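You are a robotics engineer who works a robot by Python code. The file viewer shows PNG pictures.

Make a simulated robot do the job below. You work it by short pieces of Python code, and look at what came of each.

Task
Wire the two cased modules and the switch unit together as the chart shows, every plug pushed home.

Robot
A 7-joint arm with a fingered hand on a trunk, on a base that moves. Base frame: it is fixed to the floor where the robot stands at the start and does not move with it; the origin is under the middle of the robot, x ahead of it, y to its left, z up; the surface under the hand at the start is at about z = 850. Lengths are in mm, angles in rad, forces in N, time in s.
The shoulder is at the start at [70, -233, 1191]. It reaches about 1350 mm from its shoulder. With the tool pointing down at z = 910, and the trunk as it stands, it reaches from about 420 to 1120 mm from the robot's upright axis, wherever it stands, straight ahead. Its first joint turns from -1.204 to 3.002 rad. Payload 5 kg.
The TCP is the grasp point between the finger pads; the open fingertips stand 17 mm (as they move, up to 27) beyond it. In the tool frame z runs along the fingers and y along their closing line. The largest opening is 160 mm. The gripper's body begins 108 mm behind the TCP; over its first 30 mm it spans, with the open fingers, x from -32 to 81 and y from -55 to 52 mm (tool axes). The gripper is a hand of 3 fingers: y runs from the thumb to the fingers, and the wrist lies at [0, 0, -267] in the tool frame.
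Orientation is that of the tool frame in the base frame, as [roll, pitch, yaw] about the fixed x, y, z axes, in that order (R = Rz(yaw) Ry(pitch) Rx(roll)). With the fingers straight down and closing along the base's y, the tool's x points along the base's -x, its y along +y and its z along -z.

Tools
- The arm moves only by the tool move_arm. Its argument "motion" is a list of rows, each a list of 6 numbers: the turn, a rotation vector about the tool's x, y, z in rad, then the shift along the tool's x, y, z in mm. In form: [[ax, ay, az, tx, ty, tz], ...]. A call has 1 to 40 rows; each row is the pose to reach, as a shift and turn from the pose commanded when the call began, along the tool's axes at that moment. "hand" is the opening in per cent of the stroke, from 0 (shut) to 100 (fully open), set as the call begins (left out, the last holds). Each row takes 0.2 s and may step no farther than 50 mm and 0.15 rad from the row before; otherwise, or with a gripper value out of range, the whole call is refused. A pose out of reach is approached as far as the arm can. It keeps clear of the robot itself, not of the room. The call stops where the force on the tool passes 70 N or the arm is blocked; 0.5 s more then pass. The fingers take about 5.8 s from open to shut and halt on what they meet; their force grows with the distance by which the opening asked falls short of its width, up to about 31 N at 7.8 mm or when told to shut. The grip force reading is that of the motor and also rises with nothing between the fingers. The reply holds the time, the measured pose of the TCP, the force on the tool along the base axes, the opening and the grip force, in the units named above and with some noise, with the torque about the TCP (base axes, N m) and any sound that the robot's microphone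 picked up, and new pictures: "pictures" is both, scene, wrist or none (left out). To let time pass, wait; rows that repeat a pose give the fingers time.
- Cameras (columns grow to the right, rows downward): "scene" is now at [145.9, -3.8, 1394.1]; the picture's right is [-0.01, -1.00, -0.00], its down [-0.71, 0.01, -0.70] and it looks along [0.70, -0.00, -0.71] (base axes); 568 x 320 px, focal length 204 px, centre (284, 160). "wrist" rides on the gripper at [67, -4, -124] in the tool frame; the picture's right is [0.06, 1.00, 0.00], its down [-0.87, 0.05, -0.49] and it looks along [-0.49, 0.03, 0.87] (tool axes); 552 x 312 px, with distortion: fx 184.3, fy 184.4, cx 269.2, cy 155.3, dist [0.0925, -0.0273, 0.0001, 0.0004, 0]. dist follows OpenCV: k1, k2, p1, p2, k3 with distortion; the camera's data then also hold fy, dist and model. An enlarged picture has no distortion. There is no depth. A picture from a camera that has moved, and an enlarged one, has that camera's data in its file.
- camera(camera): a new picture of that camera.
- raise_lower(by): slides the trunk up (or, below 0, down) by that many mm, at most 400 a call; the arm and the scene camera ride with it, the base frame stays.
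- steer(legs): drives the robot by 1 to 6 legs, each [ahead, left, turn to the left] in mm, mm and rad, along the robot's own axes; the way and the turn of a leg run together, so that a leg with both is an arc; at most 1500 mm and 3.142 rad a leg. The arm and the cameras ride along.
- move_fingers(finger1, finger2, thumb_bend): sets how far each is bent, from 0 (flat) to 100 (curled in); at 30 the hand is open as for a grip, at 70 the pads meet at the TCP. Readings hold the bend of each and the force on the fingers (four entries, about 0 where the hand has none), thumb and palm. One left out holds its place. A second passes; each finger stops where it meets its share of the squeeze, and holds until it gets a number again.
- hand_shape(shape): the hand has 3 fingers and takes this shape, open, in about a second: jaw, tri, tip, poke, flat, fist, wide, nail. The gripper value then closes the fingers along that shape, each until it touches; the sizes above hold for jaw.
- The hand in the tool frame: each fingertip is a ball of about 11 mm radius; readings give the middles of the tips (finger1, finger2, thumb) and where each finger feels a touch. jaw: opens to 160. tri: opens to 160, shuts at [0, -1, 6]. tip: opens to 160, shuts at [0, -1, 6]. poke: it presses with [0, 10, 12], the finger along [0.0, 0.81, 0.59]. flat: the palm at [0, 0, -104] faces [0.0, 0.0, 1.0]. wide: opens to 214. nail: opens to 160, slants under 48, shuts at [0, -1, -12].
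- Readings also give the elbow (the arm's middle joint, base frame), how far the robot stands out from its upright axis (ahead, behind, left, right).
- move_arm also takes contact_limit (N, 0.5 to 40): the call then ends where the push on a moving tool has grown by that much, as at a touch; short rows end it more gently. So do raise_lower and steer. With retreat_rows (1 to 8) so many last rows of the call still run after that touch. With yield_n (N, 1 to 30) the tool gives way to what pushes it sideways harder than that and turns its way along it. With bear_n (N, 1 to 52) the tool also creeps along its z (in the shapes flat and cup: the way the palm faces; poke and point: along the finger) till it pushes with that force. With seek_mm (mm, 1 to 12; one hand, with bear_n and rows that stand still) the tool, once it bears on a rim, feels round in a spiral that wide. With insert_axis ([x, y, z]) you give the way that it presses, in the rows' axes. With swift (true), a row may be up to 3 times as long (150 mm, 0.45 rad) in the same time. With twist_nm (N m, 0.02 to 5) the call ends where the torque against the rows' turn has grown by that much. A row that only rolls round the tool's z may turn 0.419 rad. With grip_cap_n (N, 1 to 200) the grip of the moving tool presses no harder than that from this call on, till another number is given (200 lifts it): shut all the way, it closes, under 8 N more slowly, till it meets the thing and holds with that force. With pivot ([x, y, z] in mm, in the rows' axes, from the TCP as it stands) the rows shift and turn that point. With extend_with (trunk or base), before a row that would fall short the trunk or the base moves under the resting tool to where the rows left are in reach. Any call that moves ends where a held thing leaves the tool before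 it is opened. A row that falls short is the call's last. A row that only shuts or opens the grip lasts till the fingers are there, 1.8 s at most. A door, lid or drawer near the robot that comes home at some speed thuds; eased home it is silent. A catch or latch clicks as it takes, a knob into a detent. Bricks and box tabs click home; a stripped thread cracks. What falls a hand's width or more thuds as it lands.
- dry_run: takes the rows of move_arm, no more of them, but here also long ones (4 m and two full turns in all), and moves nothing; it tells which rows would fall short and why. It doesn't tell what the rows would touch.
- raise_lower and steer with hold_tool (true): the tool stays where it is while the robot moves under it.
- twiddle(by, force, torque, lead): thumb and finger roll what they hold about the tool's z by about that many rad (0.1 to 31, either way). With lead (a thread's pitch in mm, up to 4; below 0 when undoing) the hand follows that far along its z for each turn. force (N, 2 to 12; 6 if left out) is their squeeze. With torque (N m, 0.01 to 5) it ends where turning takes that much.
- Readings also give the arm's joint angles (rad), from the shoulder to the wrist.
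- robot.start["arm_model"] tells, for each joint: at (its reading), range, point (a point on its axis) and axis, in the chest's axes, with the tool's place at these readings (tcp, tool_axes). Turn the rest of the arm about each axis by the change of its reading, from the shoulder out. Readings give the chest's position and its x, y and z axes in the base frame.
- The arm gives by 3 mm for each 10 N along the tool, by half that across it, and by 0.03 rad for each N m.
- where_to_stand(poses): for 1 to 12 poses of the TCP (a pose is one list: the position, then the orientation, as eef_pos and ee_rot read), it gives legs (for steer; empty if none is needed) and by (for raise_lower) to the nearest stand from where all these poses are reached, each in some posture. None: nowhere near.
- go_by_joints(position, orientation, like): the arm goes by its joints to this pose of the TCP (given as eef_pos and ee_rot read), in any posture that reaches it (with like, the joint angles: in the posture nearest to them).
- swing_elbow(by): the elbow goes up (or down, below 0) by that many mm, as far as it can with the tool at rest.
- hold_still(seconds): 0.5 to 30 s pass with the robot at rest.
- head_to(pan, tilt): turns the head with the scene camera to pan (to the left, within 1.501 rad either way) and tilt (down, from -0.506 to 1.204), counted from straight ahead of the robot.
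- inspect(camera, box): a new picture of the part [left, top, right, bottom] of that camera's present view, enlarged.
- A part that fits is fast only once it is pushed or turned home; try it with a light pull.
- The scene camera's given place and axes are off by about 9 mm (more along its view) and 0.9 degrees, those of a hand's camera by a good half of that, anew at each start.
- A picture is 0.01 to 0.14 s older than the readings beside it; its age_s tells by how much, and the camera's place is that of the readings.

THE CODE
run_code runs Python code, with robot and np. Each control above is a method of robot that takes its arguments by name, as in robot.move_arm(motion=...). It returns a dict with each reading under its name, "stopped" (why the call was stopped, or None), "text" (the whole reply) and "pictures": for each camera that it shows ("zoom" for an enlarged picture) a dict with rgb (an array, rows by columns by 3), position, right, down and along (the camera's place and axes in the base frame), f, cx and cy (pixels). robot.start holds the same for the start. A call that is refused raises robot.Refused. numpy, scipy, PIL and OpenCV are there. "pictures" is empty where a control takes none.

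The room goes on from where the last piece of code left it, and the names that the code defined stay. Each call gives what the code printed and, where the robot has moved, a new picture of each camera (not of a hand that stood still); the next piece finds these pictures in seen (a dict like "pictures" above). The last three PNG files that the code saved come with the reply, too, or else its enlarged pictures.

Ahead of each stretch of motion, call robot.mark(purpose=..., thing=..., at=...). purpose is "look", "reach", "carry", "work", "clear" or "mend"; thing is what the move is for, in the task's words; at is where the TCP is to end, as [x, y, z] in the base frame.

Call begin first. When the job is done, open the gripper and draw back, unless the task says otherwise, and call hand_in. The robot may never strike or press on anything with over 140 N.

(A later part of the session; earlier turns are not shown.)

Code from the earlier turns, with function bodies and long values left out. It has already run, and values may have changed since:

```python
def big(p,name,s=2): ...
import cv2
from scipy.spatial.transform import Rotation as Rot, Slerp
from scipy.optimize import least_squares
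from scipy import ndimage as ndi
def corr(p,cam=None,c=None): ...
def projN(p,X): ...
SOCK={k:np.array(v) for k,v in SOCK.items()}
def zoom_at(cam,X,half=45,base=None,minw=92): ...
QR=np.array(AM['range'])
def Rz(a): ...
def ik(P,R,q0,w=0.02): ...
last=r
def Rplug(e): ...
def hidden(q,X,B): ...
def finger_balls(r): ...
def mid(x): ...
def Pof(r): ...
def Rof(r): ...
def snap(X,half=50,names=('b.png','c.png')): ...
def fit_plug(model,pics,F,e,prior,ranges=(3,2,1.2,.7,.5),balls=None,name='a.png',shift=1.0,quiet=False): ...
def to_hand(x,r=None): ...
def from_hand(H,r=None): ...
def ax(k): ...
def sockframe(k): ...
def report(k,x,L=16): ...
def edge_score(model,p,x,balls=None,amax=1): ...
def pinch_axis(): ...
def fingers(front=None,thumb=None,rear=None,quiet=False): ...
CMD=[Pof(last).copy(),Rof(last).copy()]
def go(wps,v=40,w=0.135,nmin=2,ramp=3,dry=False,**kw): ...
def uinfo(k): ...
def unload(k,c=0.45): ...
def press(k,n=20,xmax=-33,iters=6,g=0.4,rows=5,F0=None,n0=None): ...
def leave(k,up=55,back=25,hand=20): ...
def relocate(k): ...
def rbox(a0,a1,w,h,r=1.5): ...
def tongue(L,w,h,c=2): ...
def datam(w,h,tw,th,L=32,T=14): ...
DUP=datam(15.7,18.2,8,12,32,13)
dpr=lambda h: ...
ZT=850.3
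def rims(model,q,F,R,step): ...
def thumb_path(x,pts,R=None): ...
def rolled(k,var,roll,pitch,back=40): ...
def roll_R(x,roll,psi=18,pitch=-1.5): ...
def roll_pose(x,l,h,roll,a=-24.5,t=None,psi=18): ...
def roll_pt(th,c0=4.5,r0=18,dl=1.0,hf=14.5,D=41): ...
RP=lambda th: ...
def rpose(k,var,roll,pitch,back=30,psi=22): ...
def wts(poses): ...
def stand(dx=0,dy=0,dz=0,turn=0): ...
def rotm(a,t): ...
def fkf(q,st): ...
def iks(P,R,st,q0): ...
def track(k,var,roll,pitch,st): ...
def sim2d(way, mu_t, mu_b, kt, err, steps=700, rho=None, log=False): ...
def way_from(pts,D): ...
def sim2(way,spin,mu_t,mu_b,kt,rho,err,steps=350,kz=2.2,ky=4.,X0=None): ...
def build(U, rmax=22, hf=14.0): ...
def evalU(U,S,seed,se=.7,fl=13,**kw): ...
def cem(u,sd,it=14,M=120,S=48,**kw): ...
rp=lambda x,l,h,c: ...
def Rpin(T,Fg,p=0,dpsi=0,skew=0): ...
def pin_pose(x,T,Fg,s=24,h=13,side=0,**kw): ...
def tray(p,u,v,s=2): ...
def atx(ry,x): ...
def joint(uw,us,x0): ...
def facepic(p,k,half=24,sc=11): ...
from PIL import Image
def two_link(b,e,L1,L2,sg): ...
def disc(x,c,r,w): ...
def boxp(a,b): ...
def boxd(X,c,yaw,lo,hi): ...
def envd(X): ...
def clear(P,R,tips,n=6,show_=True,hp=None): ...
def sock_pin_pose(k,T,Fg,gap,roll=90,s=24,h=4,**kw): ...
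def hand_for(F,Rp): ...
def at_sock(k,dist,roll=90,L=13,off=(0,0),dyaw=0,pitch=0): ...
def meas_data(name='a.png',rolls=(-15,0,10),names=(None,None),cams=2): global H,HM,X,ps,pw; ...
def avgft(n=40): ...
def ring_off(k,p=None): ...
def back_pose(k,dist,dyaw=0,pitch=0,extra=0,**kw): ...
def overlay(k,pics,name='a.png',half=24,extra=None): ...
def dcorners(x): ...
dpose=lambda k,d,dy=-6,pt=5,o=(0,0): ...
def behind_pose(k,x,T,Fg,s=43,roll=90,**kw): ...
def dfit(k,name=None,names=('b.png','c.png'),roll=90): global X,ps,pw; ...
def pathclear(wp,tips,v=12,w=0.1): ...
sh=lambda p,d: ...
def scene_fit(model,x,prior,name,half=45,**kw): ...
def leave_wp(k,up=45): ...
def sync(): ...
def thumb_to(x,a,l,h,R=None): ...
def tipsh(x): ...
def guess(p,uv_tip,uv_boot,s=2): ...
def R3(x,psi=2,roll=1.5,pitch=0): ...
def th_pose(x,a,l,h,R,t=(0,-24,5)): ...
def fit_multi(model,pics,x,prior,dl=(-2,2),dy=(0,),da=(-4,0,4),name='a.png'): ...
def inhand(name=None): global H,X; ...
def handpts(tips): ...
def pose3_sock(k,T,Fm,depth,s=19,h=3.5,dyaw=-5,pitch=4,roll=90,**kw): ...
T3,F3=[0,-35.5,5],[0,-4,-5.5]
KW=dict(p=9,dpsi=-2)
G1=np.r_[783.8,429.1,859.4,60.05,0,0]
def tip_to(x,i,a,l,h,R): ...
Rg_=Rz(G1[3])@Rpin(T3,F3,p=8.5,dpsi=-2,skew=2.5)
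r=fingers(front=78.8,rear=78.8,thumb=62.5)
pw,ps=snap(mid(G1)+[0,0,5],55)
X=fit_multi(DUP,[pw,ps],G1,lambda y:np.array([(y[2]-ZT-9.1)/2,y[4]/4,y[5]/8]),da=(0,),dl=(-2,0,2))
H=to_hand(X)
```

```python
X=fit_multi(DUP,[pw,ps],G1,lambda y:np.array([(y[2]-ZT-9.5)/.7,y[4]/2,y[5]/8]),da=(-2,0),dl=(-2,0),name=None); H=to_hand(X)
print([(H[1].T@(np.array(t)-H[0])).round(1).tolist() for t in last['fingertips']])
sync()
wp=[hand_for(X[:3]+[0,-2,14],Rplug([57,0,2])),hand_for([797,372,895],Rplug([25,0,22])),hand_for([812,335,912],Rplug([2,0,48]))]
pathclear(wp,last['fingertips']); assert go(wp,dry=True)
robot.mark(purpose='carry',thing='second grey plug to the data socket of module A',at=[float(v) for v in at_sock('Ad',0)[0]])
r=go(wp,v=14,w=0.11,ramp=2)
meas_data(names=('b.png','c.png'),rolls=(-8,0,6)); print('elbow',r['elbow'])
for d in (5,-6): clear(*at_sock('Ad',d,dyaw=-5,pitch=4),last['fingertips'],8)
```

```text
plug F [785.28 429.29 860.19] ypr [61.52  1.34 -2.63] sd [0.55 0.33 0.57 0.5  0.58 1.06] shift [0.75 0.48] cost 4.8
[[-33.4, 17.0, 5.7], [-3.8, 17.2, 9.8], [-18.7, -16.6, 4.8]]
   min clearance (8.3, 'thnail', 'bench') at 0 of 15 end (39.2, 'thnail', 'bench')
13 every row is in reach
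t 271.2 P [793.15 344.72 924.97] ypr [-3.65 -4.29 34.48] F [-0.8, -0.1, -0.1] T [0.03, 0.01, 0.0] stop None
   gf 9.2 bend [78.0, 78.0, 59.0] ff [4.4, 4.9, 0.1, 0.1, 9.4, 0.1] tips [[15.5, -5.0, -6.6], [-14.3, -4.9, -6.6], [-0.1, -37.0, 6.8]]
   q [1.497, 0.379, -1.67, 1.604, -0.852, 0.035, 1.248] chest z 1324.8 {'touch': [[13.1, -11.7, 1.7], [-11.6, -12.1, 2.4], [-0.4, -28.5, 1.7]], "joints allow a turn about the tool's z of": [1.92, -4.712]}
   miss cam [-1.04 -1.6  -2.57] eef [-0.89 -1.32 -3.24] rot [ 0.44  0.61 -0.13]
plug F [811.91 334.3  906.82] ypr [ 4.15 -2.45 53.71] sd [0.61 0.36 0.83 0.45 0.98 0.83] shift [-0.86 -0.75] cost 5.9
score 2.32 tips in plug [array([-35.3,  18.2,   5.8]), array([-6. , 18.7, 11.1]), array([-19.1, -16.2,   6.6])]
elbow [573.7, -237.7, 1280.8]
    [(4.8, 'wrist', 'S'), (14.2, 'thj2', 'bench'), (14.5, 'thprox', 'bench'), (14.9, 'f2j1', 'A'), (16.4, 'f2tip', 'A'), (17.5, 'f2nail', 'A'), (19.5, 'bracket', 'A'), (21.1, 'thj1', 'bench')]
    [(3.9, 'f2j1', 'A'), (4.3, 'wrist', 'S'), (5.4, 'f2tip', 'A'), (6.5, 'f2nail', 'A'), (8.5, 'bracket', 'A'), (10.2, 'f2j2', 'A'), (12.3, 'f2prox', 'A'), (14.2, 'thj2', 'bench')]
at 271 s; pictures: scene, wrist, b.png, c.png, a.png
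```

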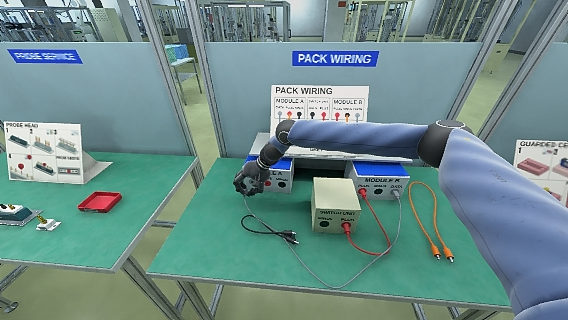

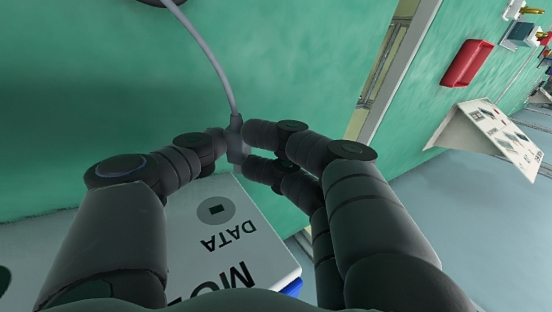

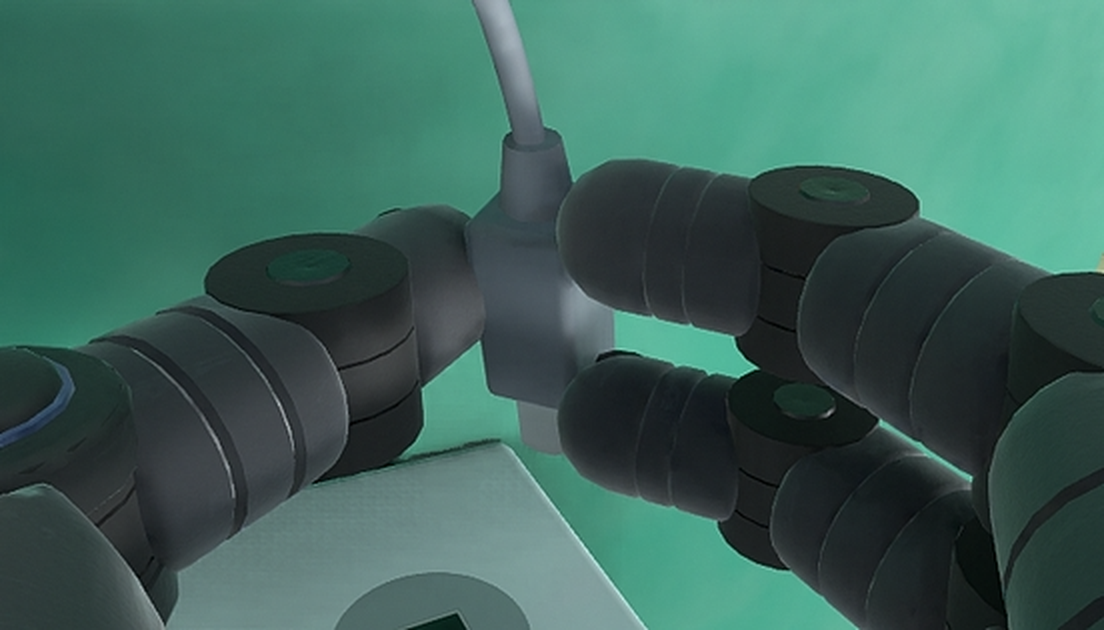

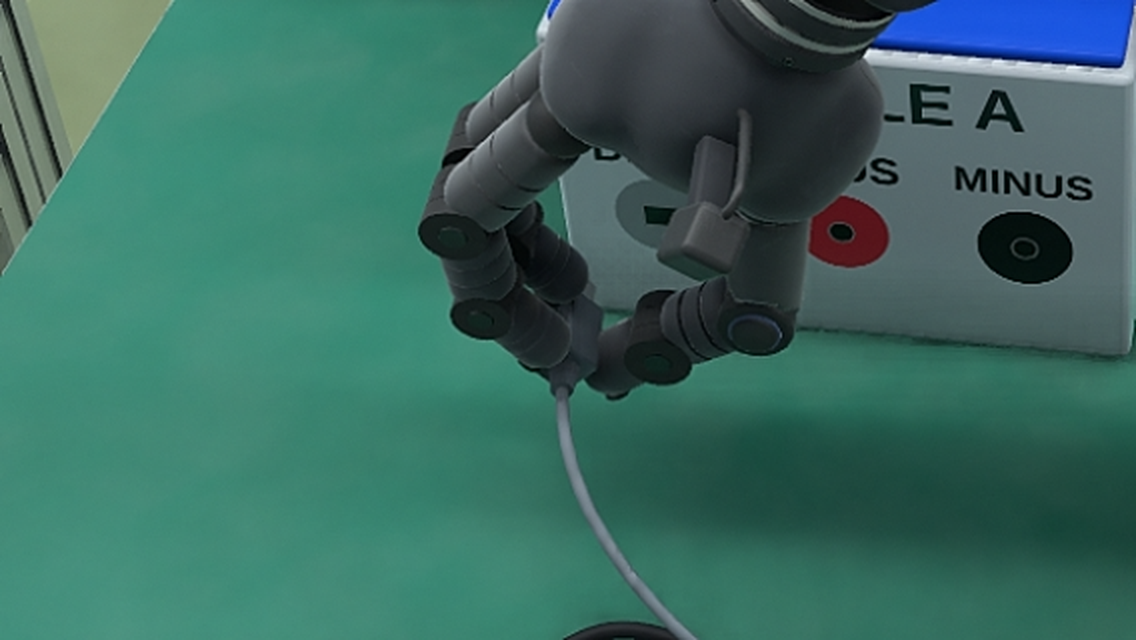

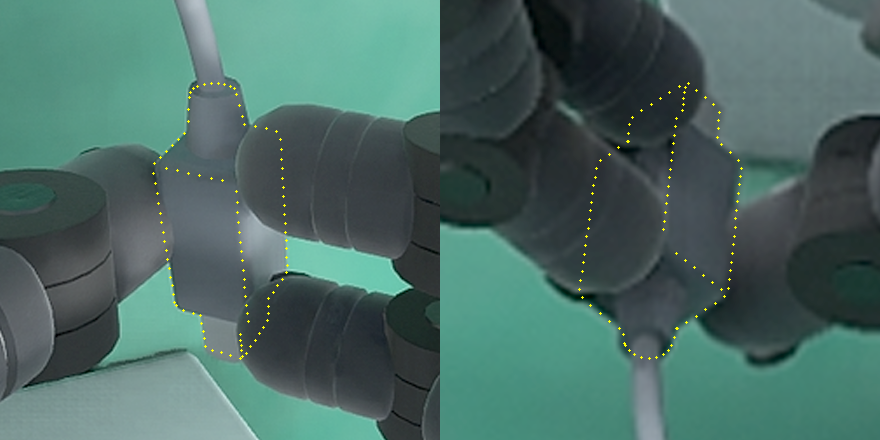

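```python
def armclear(q=None):
    pts=fkf(np.array(last['joint angles']) if q is None else q,last)[2]; out=[]
    for nm,a,b,rad in (('fore',pts[3],pts[4],45),('j5',pts[4],pts[4],48),('link',pts[4],pts[5],42)):
        for e,d in envd(np.linspace(a,b,12)).items(): out.append((round(float(d.min()-rad),1),nm,e))
    print('    arm',sorted(out)[:3],pts[3:6].round().tolist())
wp=[at_sock('Ad',20,roll=72,dyaw=0,pitch=2,off=(8,6)),at_sock('Ad',8,roll=85,dyaw=-5,pitch=3,off=(1,3))]
pathclear(wp,last['fingertips']); assert go(wp,dry=True)
armclear(ik(*wp[-1],np.array(last['joint angles']))[0])
r=go(wp,v=10,w=0.09,ramp=2); armclear()
meas_data(names=('b.png','c.png'),rolls=(-6,0,6)); report('Ad',X,13); clear(Pof(r),Rof(r),r['fingertips'])
ring_off('Ad'); ring_off('Ad',ps);
```

```text
min clearance (16.9, 'f2j1', 'A') at 7 of 8 end (16.9, 'f2j1', 'A')
8 every row is in reach
    arm [(21.3, 'link', 'S'), (32.4, 'j5', 'S'), (35.4, 'fore', 'S')] [[488.0, -350.0, 1140.0], [693.0, 16.0, 1068.0], [721.0, 99.0, 1034.0]]
t 273.5 P [825.26 318.25 924.62] ypr [-23.41  -4.23  66.39] F [-0.1, -0.4, 0.2] T [-0.01, -0.03, 0.0] stop None
   gf 9.1 bend [78.0, 78.0, 59.0] ff [4.5, 4.7, 0.1, 0.0, 9.7, 0.1] tips [[15.5, -5.0, -6.6], [-14.3, -4.9, -6.6], [-0.1, -37.0, 6.8]]
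   q [1.176, 0.6, -1.539, 1.737, -0.253, -0.117, 1.152] chest z 1324.8 {'touch': [[12.1, -11.9, 3.0], [-11.9, -11.3, 1.3], [-0.6, -28.0, 2.0]], "joints allow a turn about the tool's z of": [2.443, -4.538]}
   miss cam [-1.08 -1.78 -2.66] eef [-1.43 -1.23 -2.38] rot [0.22 0.36 0.  ]
    arm [(23.5, 'link', 'S'), (34.3, 'j5', 'S'), (37.3, 'fore', 'S')] [[487.0, -351.0, 1139.0], [689.0, 17.0, 1070.0], [717.0, 101.0, 1036.0]]
plug F [843.86 312.33 905.04] ypr [-14.93   4.3   82.41] sd [0.82 0.52 0.51 0.99 0.83 1.07] shift [-0.63  0.15] cost 3.1
score 2.18 tips in plug [array([-34.5,  18.3,   7.3]), array([-5. , 17.9, 11.6]), array([-19.2, -16.5,   5.9])]
  tip [-9.23 -1.75  0.98] face [-22.1   -0.24   0.01] dyaw -6.7 pitch 4.3 roll 82.4
    [(17.5, 'f2j1', 'A'), (19.9, 'f2tip', 'A'), (21.1, 'f2nail', 'A'), (21.5, 'thj2', 'bench'), (21.5, 'thprox', 'bench'), (21.8, 'bracket', 'A')]
  ring q 0.48 R 17.41 [ 0.   13.81  9.36] wrist
  ring q 0.33 R 17.23 [-0.   11.33 11.12] scene
at 273 s; pictures: scene, wrist, b.png, c.png, a.png
```

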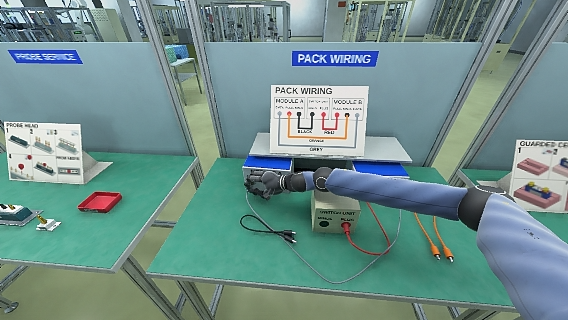

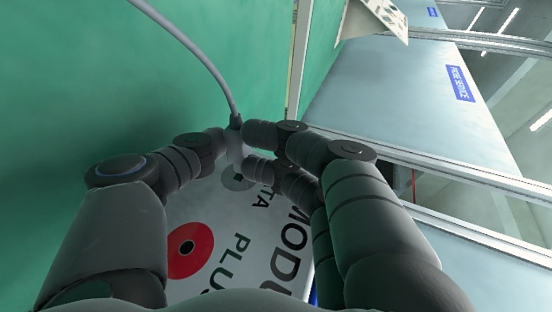

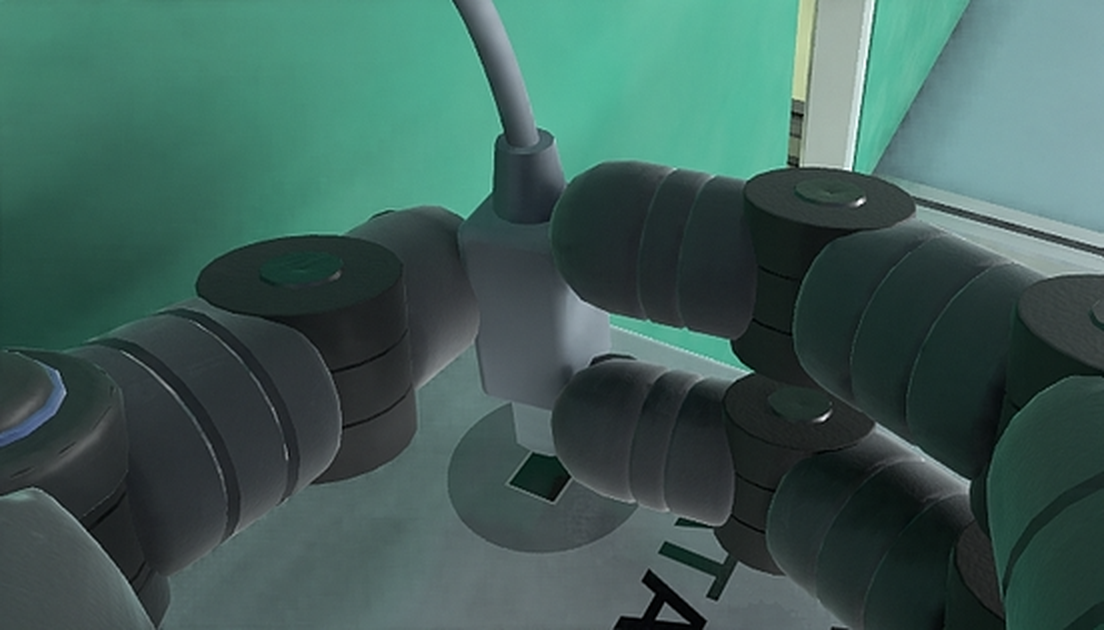

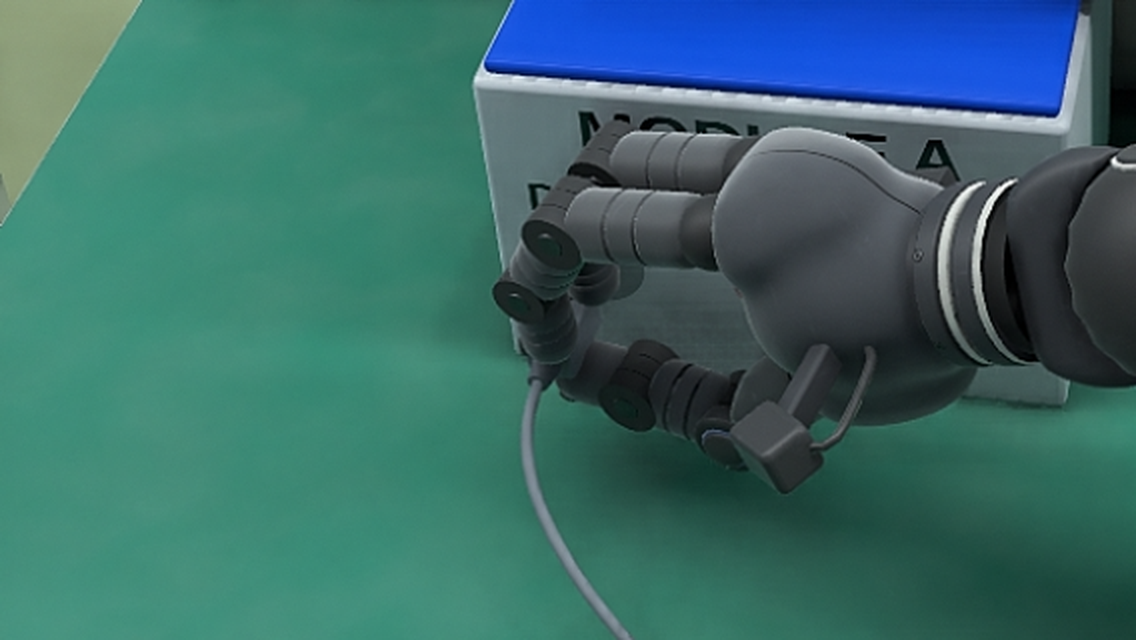

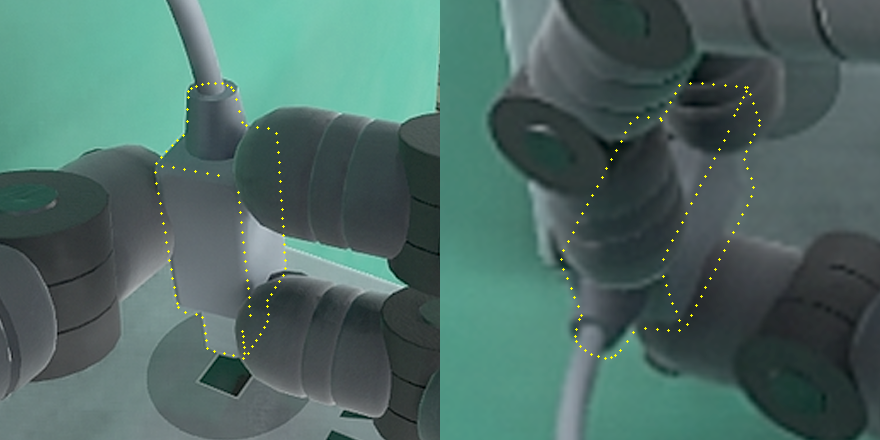

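```python
def zavg(cam,X,half,n=6):
    ps_=[zoom_at(cam,X,half) for _ in range(n)]; p=dict(ps_[-1]); a=np.mean([q['rgb'].astype(float) for q in ps_],0); p['avg']=a; p['rgb']=np.clip(a*1.5,0,255).astype(np.uint8); return p
def dwire(x):
    L=[]
    for (a0,a1,b,c) in ((-32,0,7.85,9.1),(0,11,4,6)):
        for u in (-1,1):
            for v in (-1,1): L.append(([a0,b*u,c*v],[a1,b*u,c*v]))
            for a in (a0,a1): L+= [([a,b*u,-c],[a,b*u,c]),([a,-b,c*u],[a,b,c*u])]
    return np.vstack([np.linspace(p,q,int(np.linalg.norm(np.subtract(p,q))/1.2)+2) for p,q in L])@Rplug(x[3:]).T+x[:3]
def showz(pics,C,half,pts=None,name='a.png',size=560,pct=(2,85)):
    V=[]
    for p in pics:
        q=corr(p); c=projN(q,np.array([C]))[0]; h=half*q['f']/((C-q['position'])@q['along']); kk=size/2/h
        im=cv2.warpAffine(p.get('avg',p['rgb']).astype(np.float32),np.array([[kk,0,size/2-kk*(c[0]-.5)],[0,kk,size/2-kk*(c[1]-.5)]]),(size,size),flags=cv2.INTER_CUBIC); lo,hi=np.percentile(im,pct); im=(np.clip((im-lo)/(hi-lo),0,1)*255).astype(np.uint8)
        if pts is not None:
            for u in (projN(q,pts)-c)*kk+size/2: cv2.circle(im,(int(round(u[0])),int(round(u[1]))),1,(255,255,0),-1)
        V.append(im)
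    Image.fromarray(np.hstack(V)).save(name)
def slotpts(k): return SOCK[k]+np.r_[[[0,18*np.cos(t),18*np.sin(t)] for t in np.linspace(0,6.28,40)],[[0,a,b] for a in (-6.5,6.5) for b in (-4.5,4.5)]]@sockframe(k).T
C=X[:3]-Rplug(X[3:])[:,0]*12
pw,ps=zavg('wrist',C,38),zavg('scene',C,38)
showz([pw,ps],C,36,None,'a.png',700); showz([pw,ps],C,36,np.vstack([dwire(X),slotpts('Ad')]),'b.png',700)
```

```text
at 273 s; pictures: a.png, b.png
```

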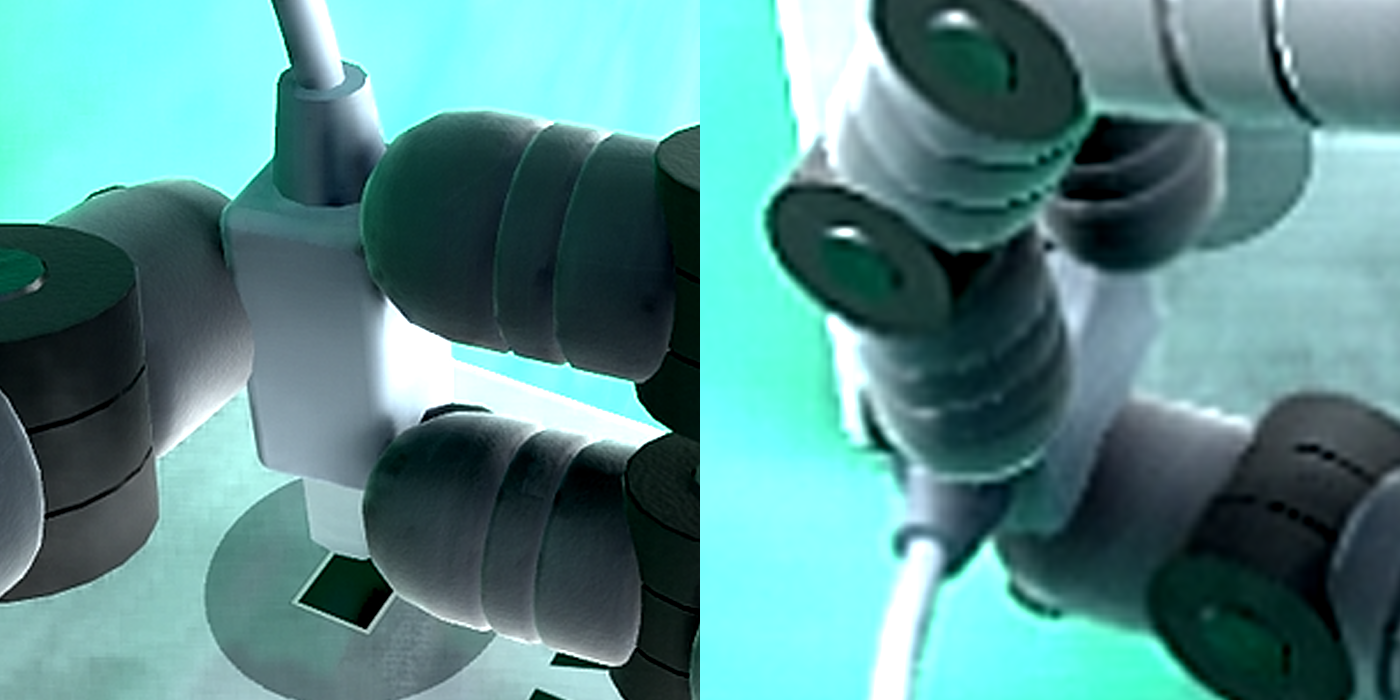

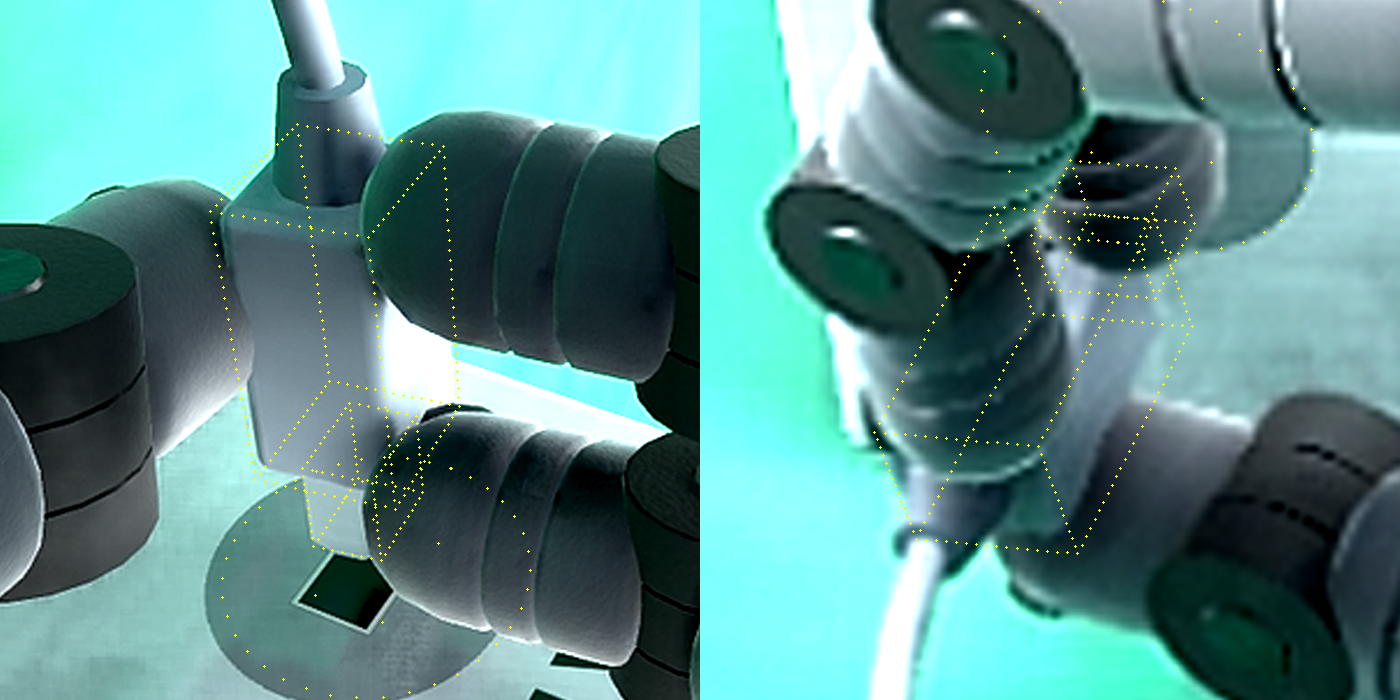

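```python
def finger_balls2(r):
    B=[]; hp=handpts(r['fingertips'])
    for i,n in enumerate(['f1','f2','th']):
        t=np.array(r['fingertips'][i],float); ch=[t,hp[n+'j1'].mean(0),hp[n+'j2'].mean(0),np.array([t[0],35 if i<2 else -35,-115])]; r0=10.8 if i<2 else 11.8
        for j,(ra,rb) in enumerate([(r0,r0+1.5),(14,14),(15,15)]):
            for u in np.linspace(0,1,7): B.append(np.r_[Pof(r)+Rof(r)@(ch[j]*(1-u)+ch[j+1]*u),ra+(rb-ra)*u])
    return np.array(B)
finger_balls_old=finger_balls; finger_balls=finger_balls2
def slot_off(k,p):
    # centre of the dark slot in picture p, as a shift square to the view
    q=corr(p); im=ndi.gaussian_filter(p['rgb'].astype(float).mean(2),0.7); S=sockframe(k); best=None
    t=np.linspace(0,2*np.pi,90,endpoint=False); ring=np.c_[0*t,np.cos(t),np.sin(t)]@S.T; vis=~hidden(q,SOCK[k]+ring*18,np.vstack([finger_balls(last)]+[np.r_[X[:3]-Rplug(X[3:])[:,0]*s,12] for s in (-5,5,15,25)]))
    a=projN(q,SOCK[k]+ring[vis]*17.4); b=projN(q,SOCK[k]+ring[vis]*18.7); sc=q['f']/((SOCK[k]-q['position'])@q['along'])
    for du in np.arange(-4,4.01,.2):
        for dv in np.arange(-4,4.01,.2):
            d=np.array([du,dv])*sc-.5; g=np.log(ndi.map_coordinates(im,(b+d).T[::-1],order=1,mode='nearest')+5)-np.log(ndi.map_coordinates(im,(a+d).T[::-1],order=1,mode='nearest')+5); s=np.tanh(abs(g)*4).mean()
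            if best is None or s>best[0]: best=(s,du,dv)
    o=best[1]*np.array(q['right'])+best[2]*np.array(q['down']); print('  socket seen off by',(S.T@o).round(2),p['cam'],'q %.2f n %d'%(best[0],vis.sum())); return o
ow=slot_off('Ad',pw); os_=slot_off('Ad',ps)
def shifted(p,o): q=dict(p); q['position']=np.array(p['position'])-o; return q
x0=X.copy(); x0[:3]-=ow; c0=x0[:3]-Rplug(x0[3:])[:,0]*20
pr=lambda y:np.r_[(y[:3]-Rplug(y[3:])[:,0]*20-c0)/2,(y[3:]-x0[3:])/6]; B=finger_balls(last)-np.r_[ow,0]
for dy,dl in ((0,0),(2.5,1),(4,2)):
    XA=fit_plug(DUP,[shifted(pw,ow),shifted(ps,os_)],x0[:3]+[0,dl,0],x0[3:]+[dy,0,0],pr,ranges=(1.5,1.2,.7,.5,.5),balls=B,name=None,shift=0.4); report('Ad',XA,13)
showz([shifted(pw,ow),shifted(ps,os_)],C,36,np.vstack([dwire(XA),slotpts('Ad')]),'b.png',700)
```

```text
socket seen off by [ 0.76 -1.47 -1.5 ] wrist q 0.88 n 44
  socket seen off by [0.12 0.01 0.16] scene q 0.79 n 13
plug F [843.19 314.77 905.89] ypr [-11.31   1.71  82.7 ] sd [0.59 0.38 0.38 0.61 0.62 0.82] shift [-0.07 -0.15] cost 5.8
  tip [-10.15   1.38   1.25] face [-23.12   2.09   0.86] dyaw -3.1 pitch 1.7 roll 82.7
plug F [843.16 314.75 905.91] ypr [-11.36   1.69  82.76] sd [0.58 0.38 0.38 0.61 0.62 0.82] shift [-0.08 -0.14] cost 5.8
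  tip [-10.17   1.34   1.27] face [-23.15   2.06   0.88] dyaw -3.1 pitch 1.7 roll 82.8
plug F [843.25 314.8  905.86] ypr [-11.26   1.71  82.72] sd [0.59 0.38 0.38 0.59 0.61 0.82] shift [-0.07 -0.15] cost 5.9
  tip [-10.09   1.43   1.22] face [-23.07   2.12   0.83] dyaw -3.0 pitch 1.7 roll 82.7
at 273 s; pictures: b.png
```

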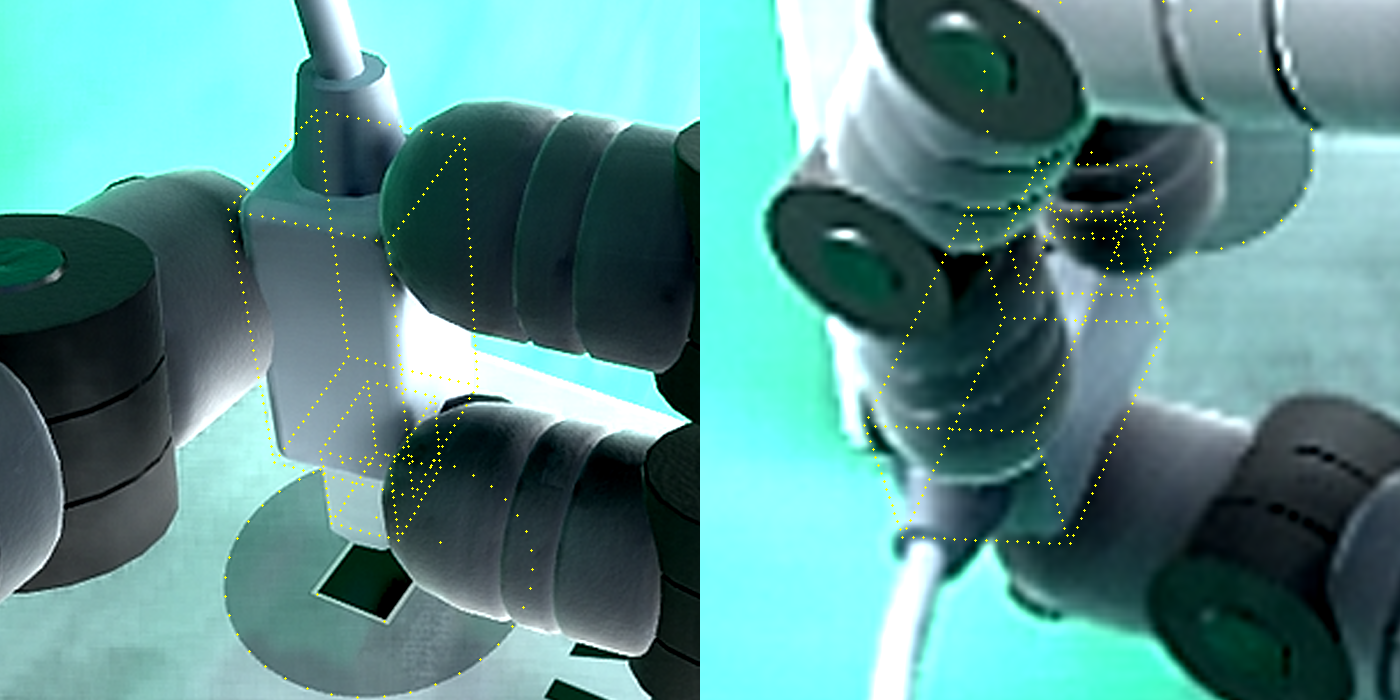

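```python
X=np.r_[XA[:3]+ow,XA[3:]]; H=to_hand(X); HM=pinch_axis()[1]; S=sockframe('Ad'); DO=S.T@ow
print([(H[1].T@(np.array(t)-H[0])).round(1).tolist() for t in last['fingertips']])
def dpose(k,d,roll=88,dy=-5,pt=2.5,o=(0,0)): return at_sock(k,d-DO[0],roll=roll,off=(DO[1]+o[0]-d*np.tan(np.radians(dy))*0.6,DO[2]+o[1]-d*np.tan(np.radians(pt))*0.6),dyaw=dy,pitch=pt)
for roll,dy in ((86,-5),(88,-5),(88,-3)):
    for d in (2,-6.5):
        P,R=dpose('Ad',d,roll,dy); print(roll,dy,d); clear(P-ow,R,last['fingertips'],6); armclear(ik(P,R,np.array(last['joint angles']))[0])
print(fkf(np.array(last['joint angles']),last)[0]-Pof(last))
big(zoom_at('scene',np.array([700,60,1010.]),110),'c.png')
```

```text
[[-35.3, 17.7, 5.6], [-6.2, 18.3, 12.0], [-18.7, -16.5, 5.6]]
86 -5 2
    [(10.9, 'wrist', 'S'), (11.0, 'f2j1', 'A'), (13.1, 'f2tip', 'A'), (14.1, 'f2nail', 'A'), (17.0, 'thj2', 'bench'), (17.2, 'thprox', 'bench')]
    arm [(-0.8, 'link', 'S'), (7.9, 'j5', 'S'), (10.9, 'fore', 'S')] [[478.0, -354.0, 1122.0], [686.0, 9.0, 1044.0], [719.0, 93.0, 1015.0]]
86 -5 -6.5
    [(2.5, 'f2j1', 'A'), (4.6, 'f2tip', 'A'), (5.6, 'f2nail', 'A'), (9.0, 'f2j2', 'A'), (10.0, 'wrist', 'S'), (11.2, 'f2prox', 'A')]
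    arm [(-0.7, 'link', 'S'), (8.7, 'j5', 'S'), (11.7, 'fore', 'S')] [[480.0, -352.0, 1123.0], [694.0, 8.0, 1045.0], [727.0, 91.0, 1015.0]]
88 -5 2
    [(6.0, 'wrist', 'S'), (11.1, 'f2j1', 'A'), (13.1, 'f2tip', 'A'), (14.1, 'f2nail', 'A'), (14.7, 'thj2', 'bench'), (14.8, 'thprox', 'bench')]
    arm [(-11.0, 'link', 'S'), (-3.0, 'j5', 'S'), (0.0, 'fore', 'S')] [[473.0, -355.0, 1114.0], [684.0, 5.0, 1033.0], [718.0, 89.0, 1006.0]]
88 -5 -6.5
    [(2.6, 'f2j1', 'A'), (4.6, 'f2tip', 'A'), (5.2, 'wrist', 'S'), (5.6, 'f2nail', 'A'), (9.2, 'f2j2', 'A'), (11.4, 'f2prox', 'A')]
    arm [(-10.9, 'link', 'S'), (-2.2, 'j5', 'S'), (0.8, 'fore', 'S')] [[475.0, -353.0, 1115.0], [691.0, 4.0, 1034.0], [727.0, 87.0, 1007.0]]
88 -3 2
    [(2.8, 'wrist', 'S'), (11.0, 'f2j1', 'A'), (12.8, 'f2tip', 'A'), (14.0, 'f2nail', 'A'), (14.7, 'thj2', 'bench'), (14.8, 'thprox', 'bench')]
    arm [(-11.9, 'link', 'S'), (-1.3, 'j5', 'S'), (1.7, 'fore', 'S')] [[474.0, -356.0, 1117.0], [691.0, 1.0, 1035.0], [726.0, 84.0, 1006.0]]
88 -3 -6.5
    [(2.5, 'f2j1', 'A'), (2.5, 'wrist', 'S'), (4.3, 'f2tip', 'A'), (5.5, 'f2nail', 'A'), (6.6, 'bracket', 'A'), (8.4, 'f2j2', 'A')]
    arm [(-11.7, 'link', 'S'), (-0.5, 'j5', 'S'), (2.5, 'fore', 'S')] [[476.0, -353.0, 1119.0], [698.0, 0.0, 1035.0], [734.0, 82.0, 1007.0]]
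[-3.54  3.49  5.37]
at 273 s; pictures: c.png
```

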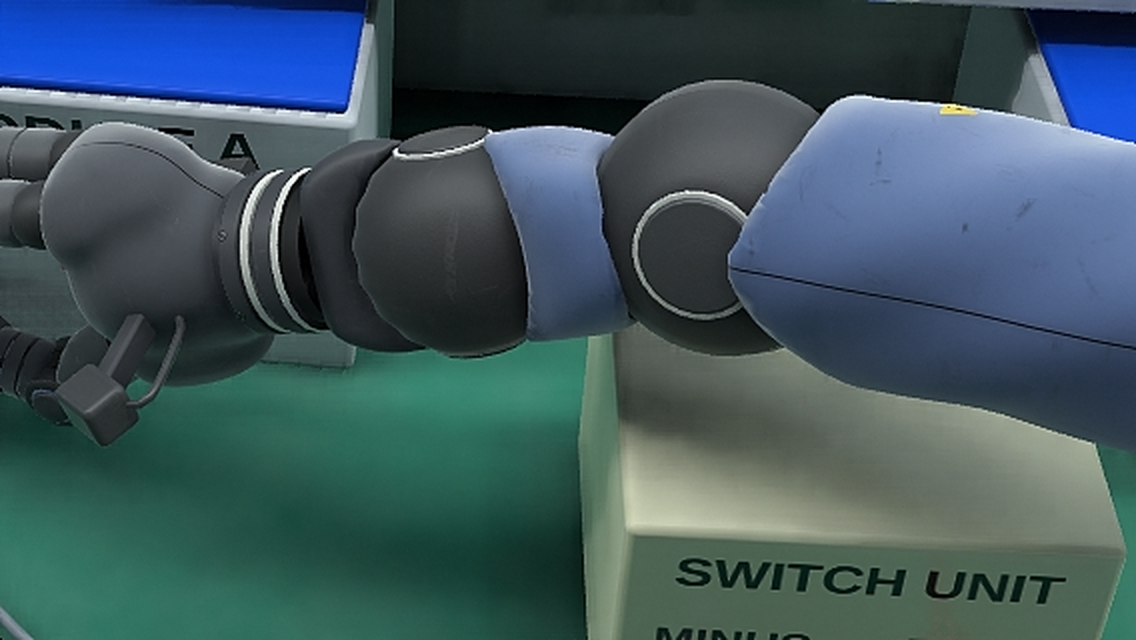

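```python
def ik_elbow(P,R,ze,q0):
    def f(q):
        p,Rq,pts,_=fkf(q,last); return np.r_[(p-P)/10,Rot.from_matrix(Rq@R.T).as_rotvec()*30,(pts[3][2]-ze)/50]
    return least_squares(f,q0,bounds=(QR[:,0],QR[:,1])).x
for roll in (83,88):
    q=np.array(last['joint angles']); P,R=dpose('Ad',-3,roll,-5)
    for ze in (1130,1200,1270,1340,1400):
        q=ik_elbow(P,R,ze,q); print(roll,q.round(2),end=''); armclear(q)
```

```text
83 [ 1.16  0.6  -1.52  1.71 -0.24 -0.13  1.13]    arm [(14.5, 'link', 'S'), (24.5, 'j5', 'S'), (27.5, 'fore', 'S')] [[485.0, -349.0, 1130.0], [694.0, 15.0, 1060.0], [725.0, 98.0, 1028.0]]
83 [ 1.33  0.58 -1.79  1.72 -0.07 -0.12  1.26]    arm [(15.2, 'link', 'S'), (26.2, 'j5', 'S'), (29.2, 'fore', 'S')] [[512.0, -344.0, 1200.0], [694.0, 16.0, 1062.0], [725.0, 98.0, 1028.0]]
83 [ 1.5   0.53 -2.05  1.71  0.11 -0.12  1.38]    arm [(15.7, 'link', 'S'), (27.4, 'j5', 'S'), (30.4, 'fore', 'S')] [[538.0, -321.0, 1270.0], [694.0, 16.0, 1063.0], [725.0, 98.0, 1028.0]]
83 [ 1.65  0.44 -2.31  1.71  0.3  -0.14  1.51]    arm [(16.1, 'link', 'S'), (28.7, 'j5', 'S'), (31.7, 'fore', 'S')] [[560.0, -279.0, 1340.0], [697.0, 16.0, 1065.0], [725.0, 98.0, 1028.0]]
83 [ 1.77  0.31 -2.54  1.7   0.49 -0.19  1.65]    arm [(16.8, 'link', 'S'), (30.7, 'j5', 'S'), (33.7, 'fore', 'S')] [[576.0, -218.0, 1400.0], [701.0, 16.0, 1067.0], [725.0, 98.0, 1028.0]]
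88 [ 1.16  0.61 -1.58  1.7  -0.1  -0.07  1.13]    arm [(-10.9, 'link', 'S'), (-2.3, 'j5', 'S'), (0.7, 'fore', 'S')] [[481.0, -354.0, 1130.0], [688.0, 5.0, 1034.0], [723.0, 88.0, 1007.0]]
88 [ 1.33  0.58 -1.86  1.7   0.08 -0.07  1.26]    arm [(-10.6, 'link', 'S'), (-1.5, 'j5', 'S'), (1.5, 'fore', 'S')] [[511.0, -345.0, 1200.0], [688.0, 5.0, 1034.0], [723.0, 88.0, 1007.0]]
88 [ 1.5   0.52 -2.13  1.7   0.27 -0.09  1.39]    arm [(-10.4, 'link', 'S'), (-0.9, 'j5', 'S'), (2.1, 'fore', 'S')] [[540.0, -317.0, 1270.0], [690.0, 4.0, 1035.0], [723.0, 88.0, 1007.0]]
88 [ 1.65  0.41 -2.4   1.69  0.48 -0.13  1.53]    arm [(-10.2, 'link', 'S'), (0.2, 'j5', 'S'), (3.2, 'fore', 'S')] [[565.0, -266.0, 1340.0], [694.0, 3.0, 1036.0], [723.0, 88.0, 1007.0]]
88 [ 1.73  0.32 -2.57  1.68  0.61 -0.18  1.63]    arm [(-8.4, 'link', 'S'), (3.2, 'j5', 'S'), (6.2, 'fore', 'S')] [[578.0, -220.0, 1381.0], [698.0, 3.0, 1039.0], [723.0, 88.0, 1008.0]]
at 273 s; pictures: none, as the robot has not moved
```

```python
def meas2(k,name='b.png',starts=((0,0),(0,5),(0,10))):
    global X,H,HM,ow,DO,pw,ps,XA
    m=pinch_axis()[1]; X=from_hand((H[0]+m-HM,H[1])); C=X[:3]-Rplug(X[3:])[:,0]*12
    pw,ps=zavg('wrist',C,38),zavg('scene',C,38); ow=slot_off(k,pw); x0=X.copy(); x0[:3]-=ow; R0=Rplug(x0[3:]); c0=x0[:3]-R0[:,0]*20
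    pr=lambda y:np.r_[(y[:3]-Rplug(y[3:])[:,0]*20-c0)/2,(y[3:5]-x0[3:5])/4,(y[5]-x0[5])/10]; B=finger_balls(last)-np.r_[ow,0]; pics=[shifted(pw,ow),ps]; best=None
    for dy,dr in starts:
        x=fit_plug(DUP,pics,x0[:3],x0[3:]+[dy,0,dr],pr,ranges=(2,1.5,1.2,.7,.5,.5),balls=B,name=None,shift=0.4,quiet=True); s=sum(edge_score(DUP,p,x,B) for p in pics)
        if best is None or s>best[0]: best=(s,x)
    XA=best[1]; report(k,XA,13); X=np.r_[XA[:3]+ow,XA[3:]]; H=to_hand(X); HM=m; DO=sockframe(k).T@ow
    print([(H[1].T@(np.array(t)-H[0])).round(1).tolist() for t in last['fingertips']]); showz(pics,C,36,np.vstack([dwire(XA),slotpts(k)]),name,700)
r=fingers(front=80.2,rear=80.2)
meas2('Ad')
```

```text
t 274.3 P [825.19 318.24 924.58] ypr [-23.43  -4.23  66.42] F [-1.5, 0.0, -0.1] T [0.0, -0.01, -0.02] stop None
   gf 10.8 bend [78.0, 78.0, 59.0] ff [5.2, 5.5, 0.0, 0.1, 11.1, 0.0] tips [[14.8, -6.0, -7.4], [-15.4, -5.8, -8.2], [0.9, -37.9, 6.8]]
   q [1.175, 0.6, -1.539, 1.737, -0.251, -0.117, 1.152] chest z 1324.8 {'mean force': [0.04, -0.42, -0.29], 'touch': [[13.1, -13.4, 0.9], [-12.2, -12.8, 1.4], [-0.4, -29.2, 1.8]]}
  socket seen off by [ 0.9  -1.68 -1.62] wrist q 0.87 n 41
  tip [-10.55   1.95   0.72] face [-23.53   2.39   0.32] dyaw -1.9 pitch 1.8 roll 82.0
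[[-34.6, 17.6, 6.5], [-5.4, 18.3, 14.2], [-19.6, -16.8, 5.2]]
at 274 s; pictures: scene, wrist, b.png
```

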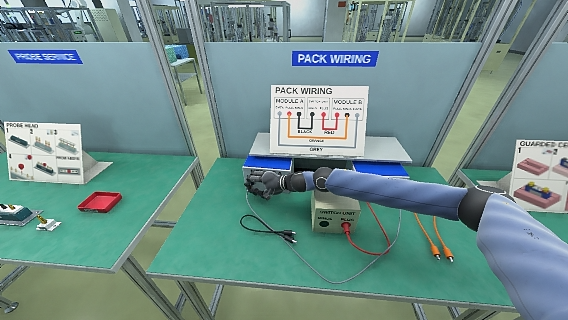

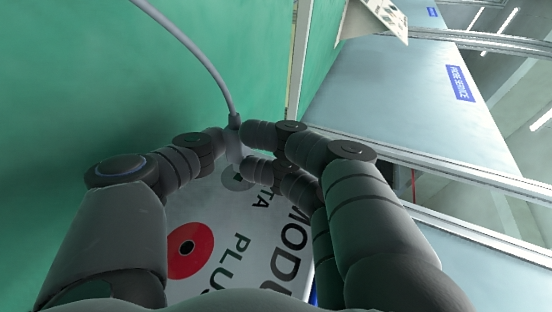

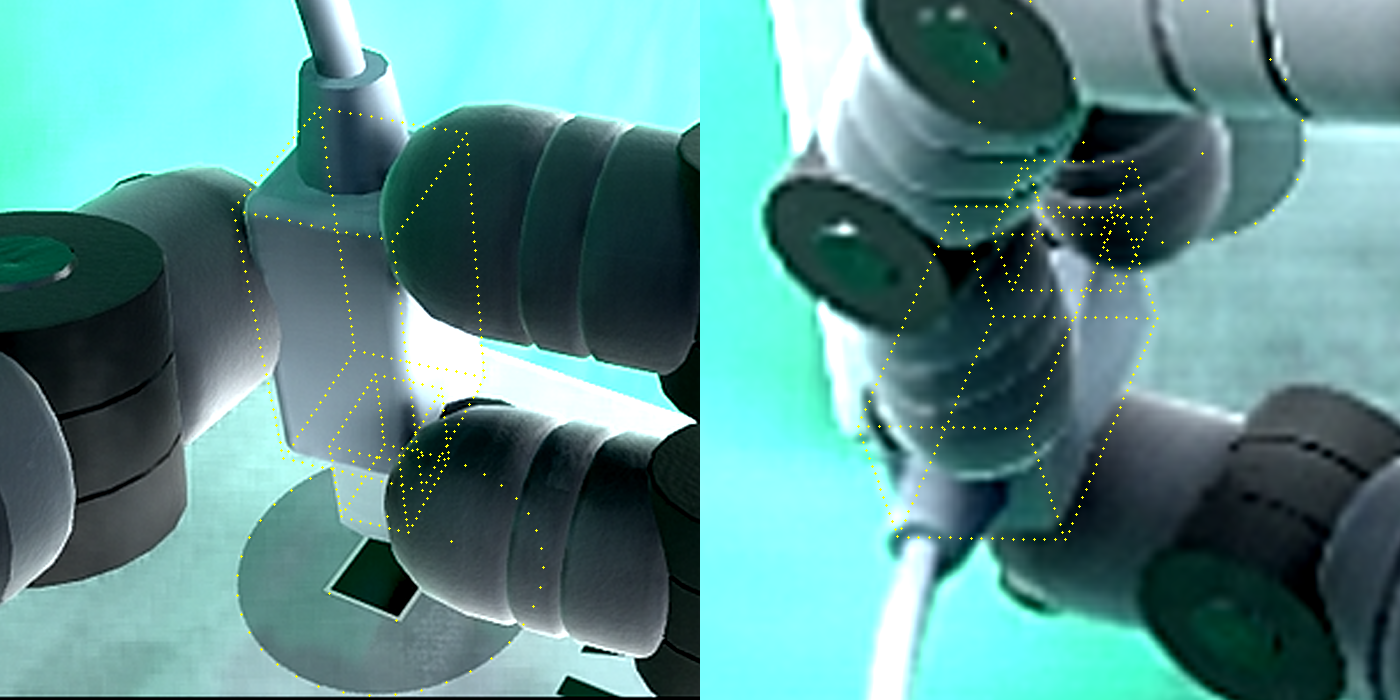

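```python
def armclear(q=None,dz=0):
    pts=fkf(np.array(last['joint angles']) if q is None else q,last)[2]+[0,0,dz]; out=[]
    if q is None: pts=pts-(fkf(np.array(last['joint angles']),last)[0]-Pof(last))
    for nm,a,b,rad in (('fore',pts[3],pts[4],46),('j5',pts[4],pts[4],44),('link',pts[4],pts[5],36),('j6',pts[5],pts[5],41)):
        for e,d in envd(np.linspace(a,b,12)).items(): out.append((round(float(d.min()-rad),1),nm,e))
    print('    arm',sorted(out)[:4],pts[3:6].round().tolist())
armclear()
P,R=dpose('Ad',2.5,87,-4.5,0.5); armclear(ik(P,R,np.array(last['joint angles']))[0]); clear(P-ow+ax('Ad')*8.5,R,last['fingertips'])
sync(); r=go([(P,R)],v=3,w=0.03,ramp=1); armclear()
meas2('Ad',starts=((0,0),(1,2),(-1,-2)))
```

```text
arm [(22.9, 'link', 'S'), (26.6, 'j6', 'S'), (30.4, 'fore', 'S'), (32.4, 'j5', 'S')] [[490.0, -355.0, 1134.0], [692.0, 14.0, 1064.0], [720.0, 97.0, 1031.0]]
    arm [(0.2, 'link', 'S'), (5.1, 'fore', 'S'), (7.1, 'j5', 'S'), (9.7, 'j6', 'S')] [[474.0, -355.0, 1116.0], [686.0, 6.0, 1039.0], [720.0, 89.0, 1011.0]]
    [(0.7, 'f2j1', 'A'), (3.8, 'f2tip', 'A'), (5.1, 'f2nail', 'A'), (5.8, 'f2j2', 'A'), (7.9, 'wrist', 'S'), (8.0, 'f2prox', 'A')]
t 276.7 P [836.35 317.48 951.56] ypr [-25.99  -2.    71.48] F [0.1, -0.4, -0.7] T [-0.02, -0.01, 0.04] stop stopped in row 4: the arm was blocked (forearm on something outside); the commanded pose is now the measured one
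   gf 11.7 bend [80.0, 80.0, 38.0] ff [5.1, 6.2, 0.1, 0.0, 11.5, 0.0] tips [[14.2, -9.0, -9.7], [-14.8, -8.9, -9.9], [-0.2, -39.7, 8.0]]
   q [1.138, 0.611, -1.491, 1.742, -0.19, -0.106, 1.166] chest z 1324.7 {'touch': [[11.5, -16.1, -1.1], [-13.8, -15.5, 0.2], [0.0, -30.8, 5.1]], "joints allow a turn about the tool's z of": [2.443, -4.538], 'the forearm leant on something, up to 76 N': '', 'hardest press of base, trunk or arm so far': '76 N', 'stops so far': 1, 'stopped in row 4': 'the arm was blocked (forearm on something outside); the commanded pose is now the measured one'}
   miss cam [ 3.06  2.75 26.95] eef [ 3.71  2.87 27.28] rot [ 0.36 -0.37  0.15]
    arm [(23.5, 'link', 'S'), (26.1, 'j6', 'S'), (28.1, 'fore', 'S'), (30.1, 'j5', 'S')] [[481.0, -359.0, 1121.0], [690.0, 7.0, 1062.0], [722.0, 91.0, 1036.0]]
  socket seen off by [ 0.27 -0.93 -1.79] wrist q 0.87 n 22
  tip [-0.57  2.14 26.26] face [-13.56   2.33  25.7 ] dyaw -0.8 pitch 2.5 roll 86.4
[[-33.2, 17.8, 6.4], [-5.5, 17.2, 15.0], [-17.7, -16.9, 2.0]]
at 277 s; hardest press of base, trunk or arm so far: 76 N; pictures: scene, wrist, b.png
```

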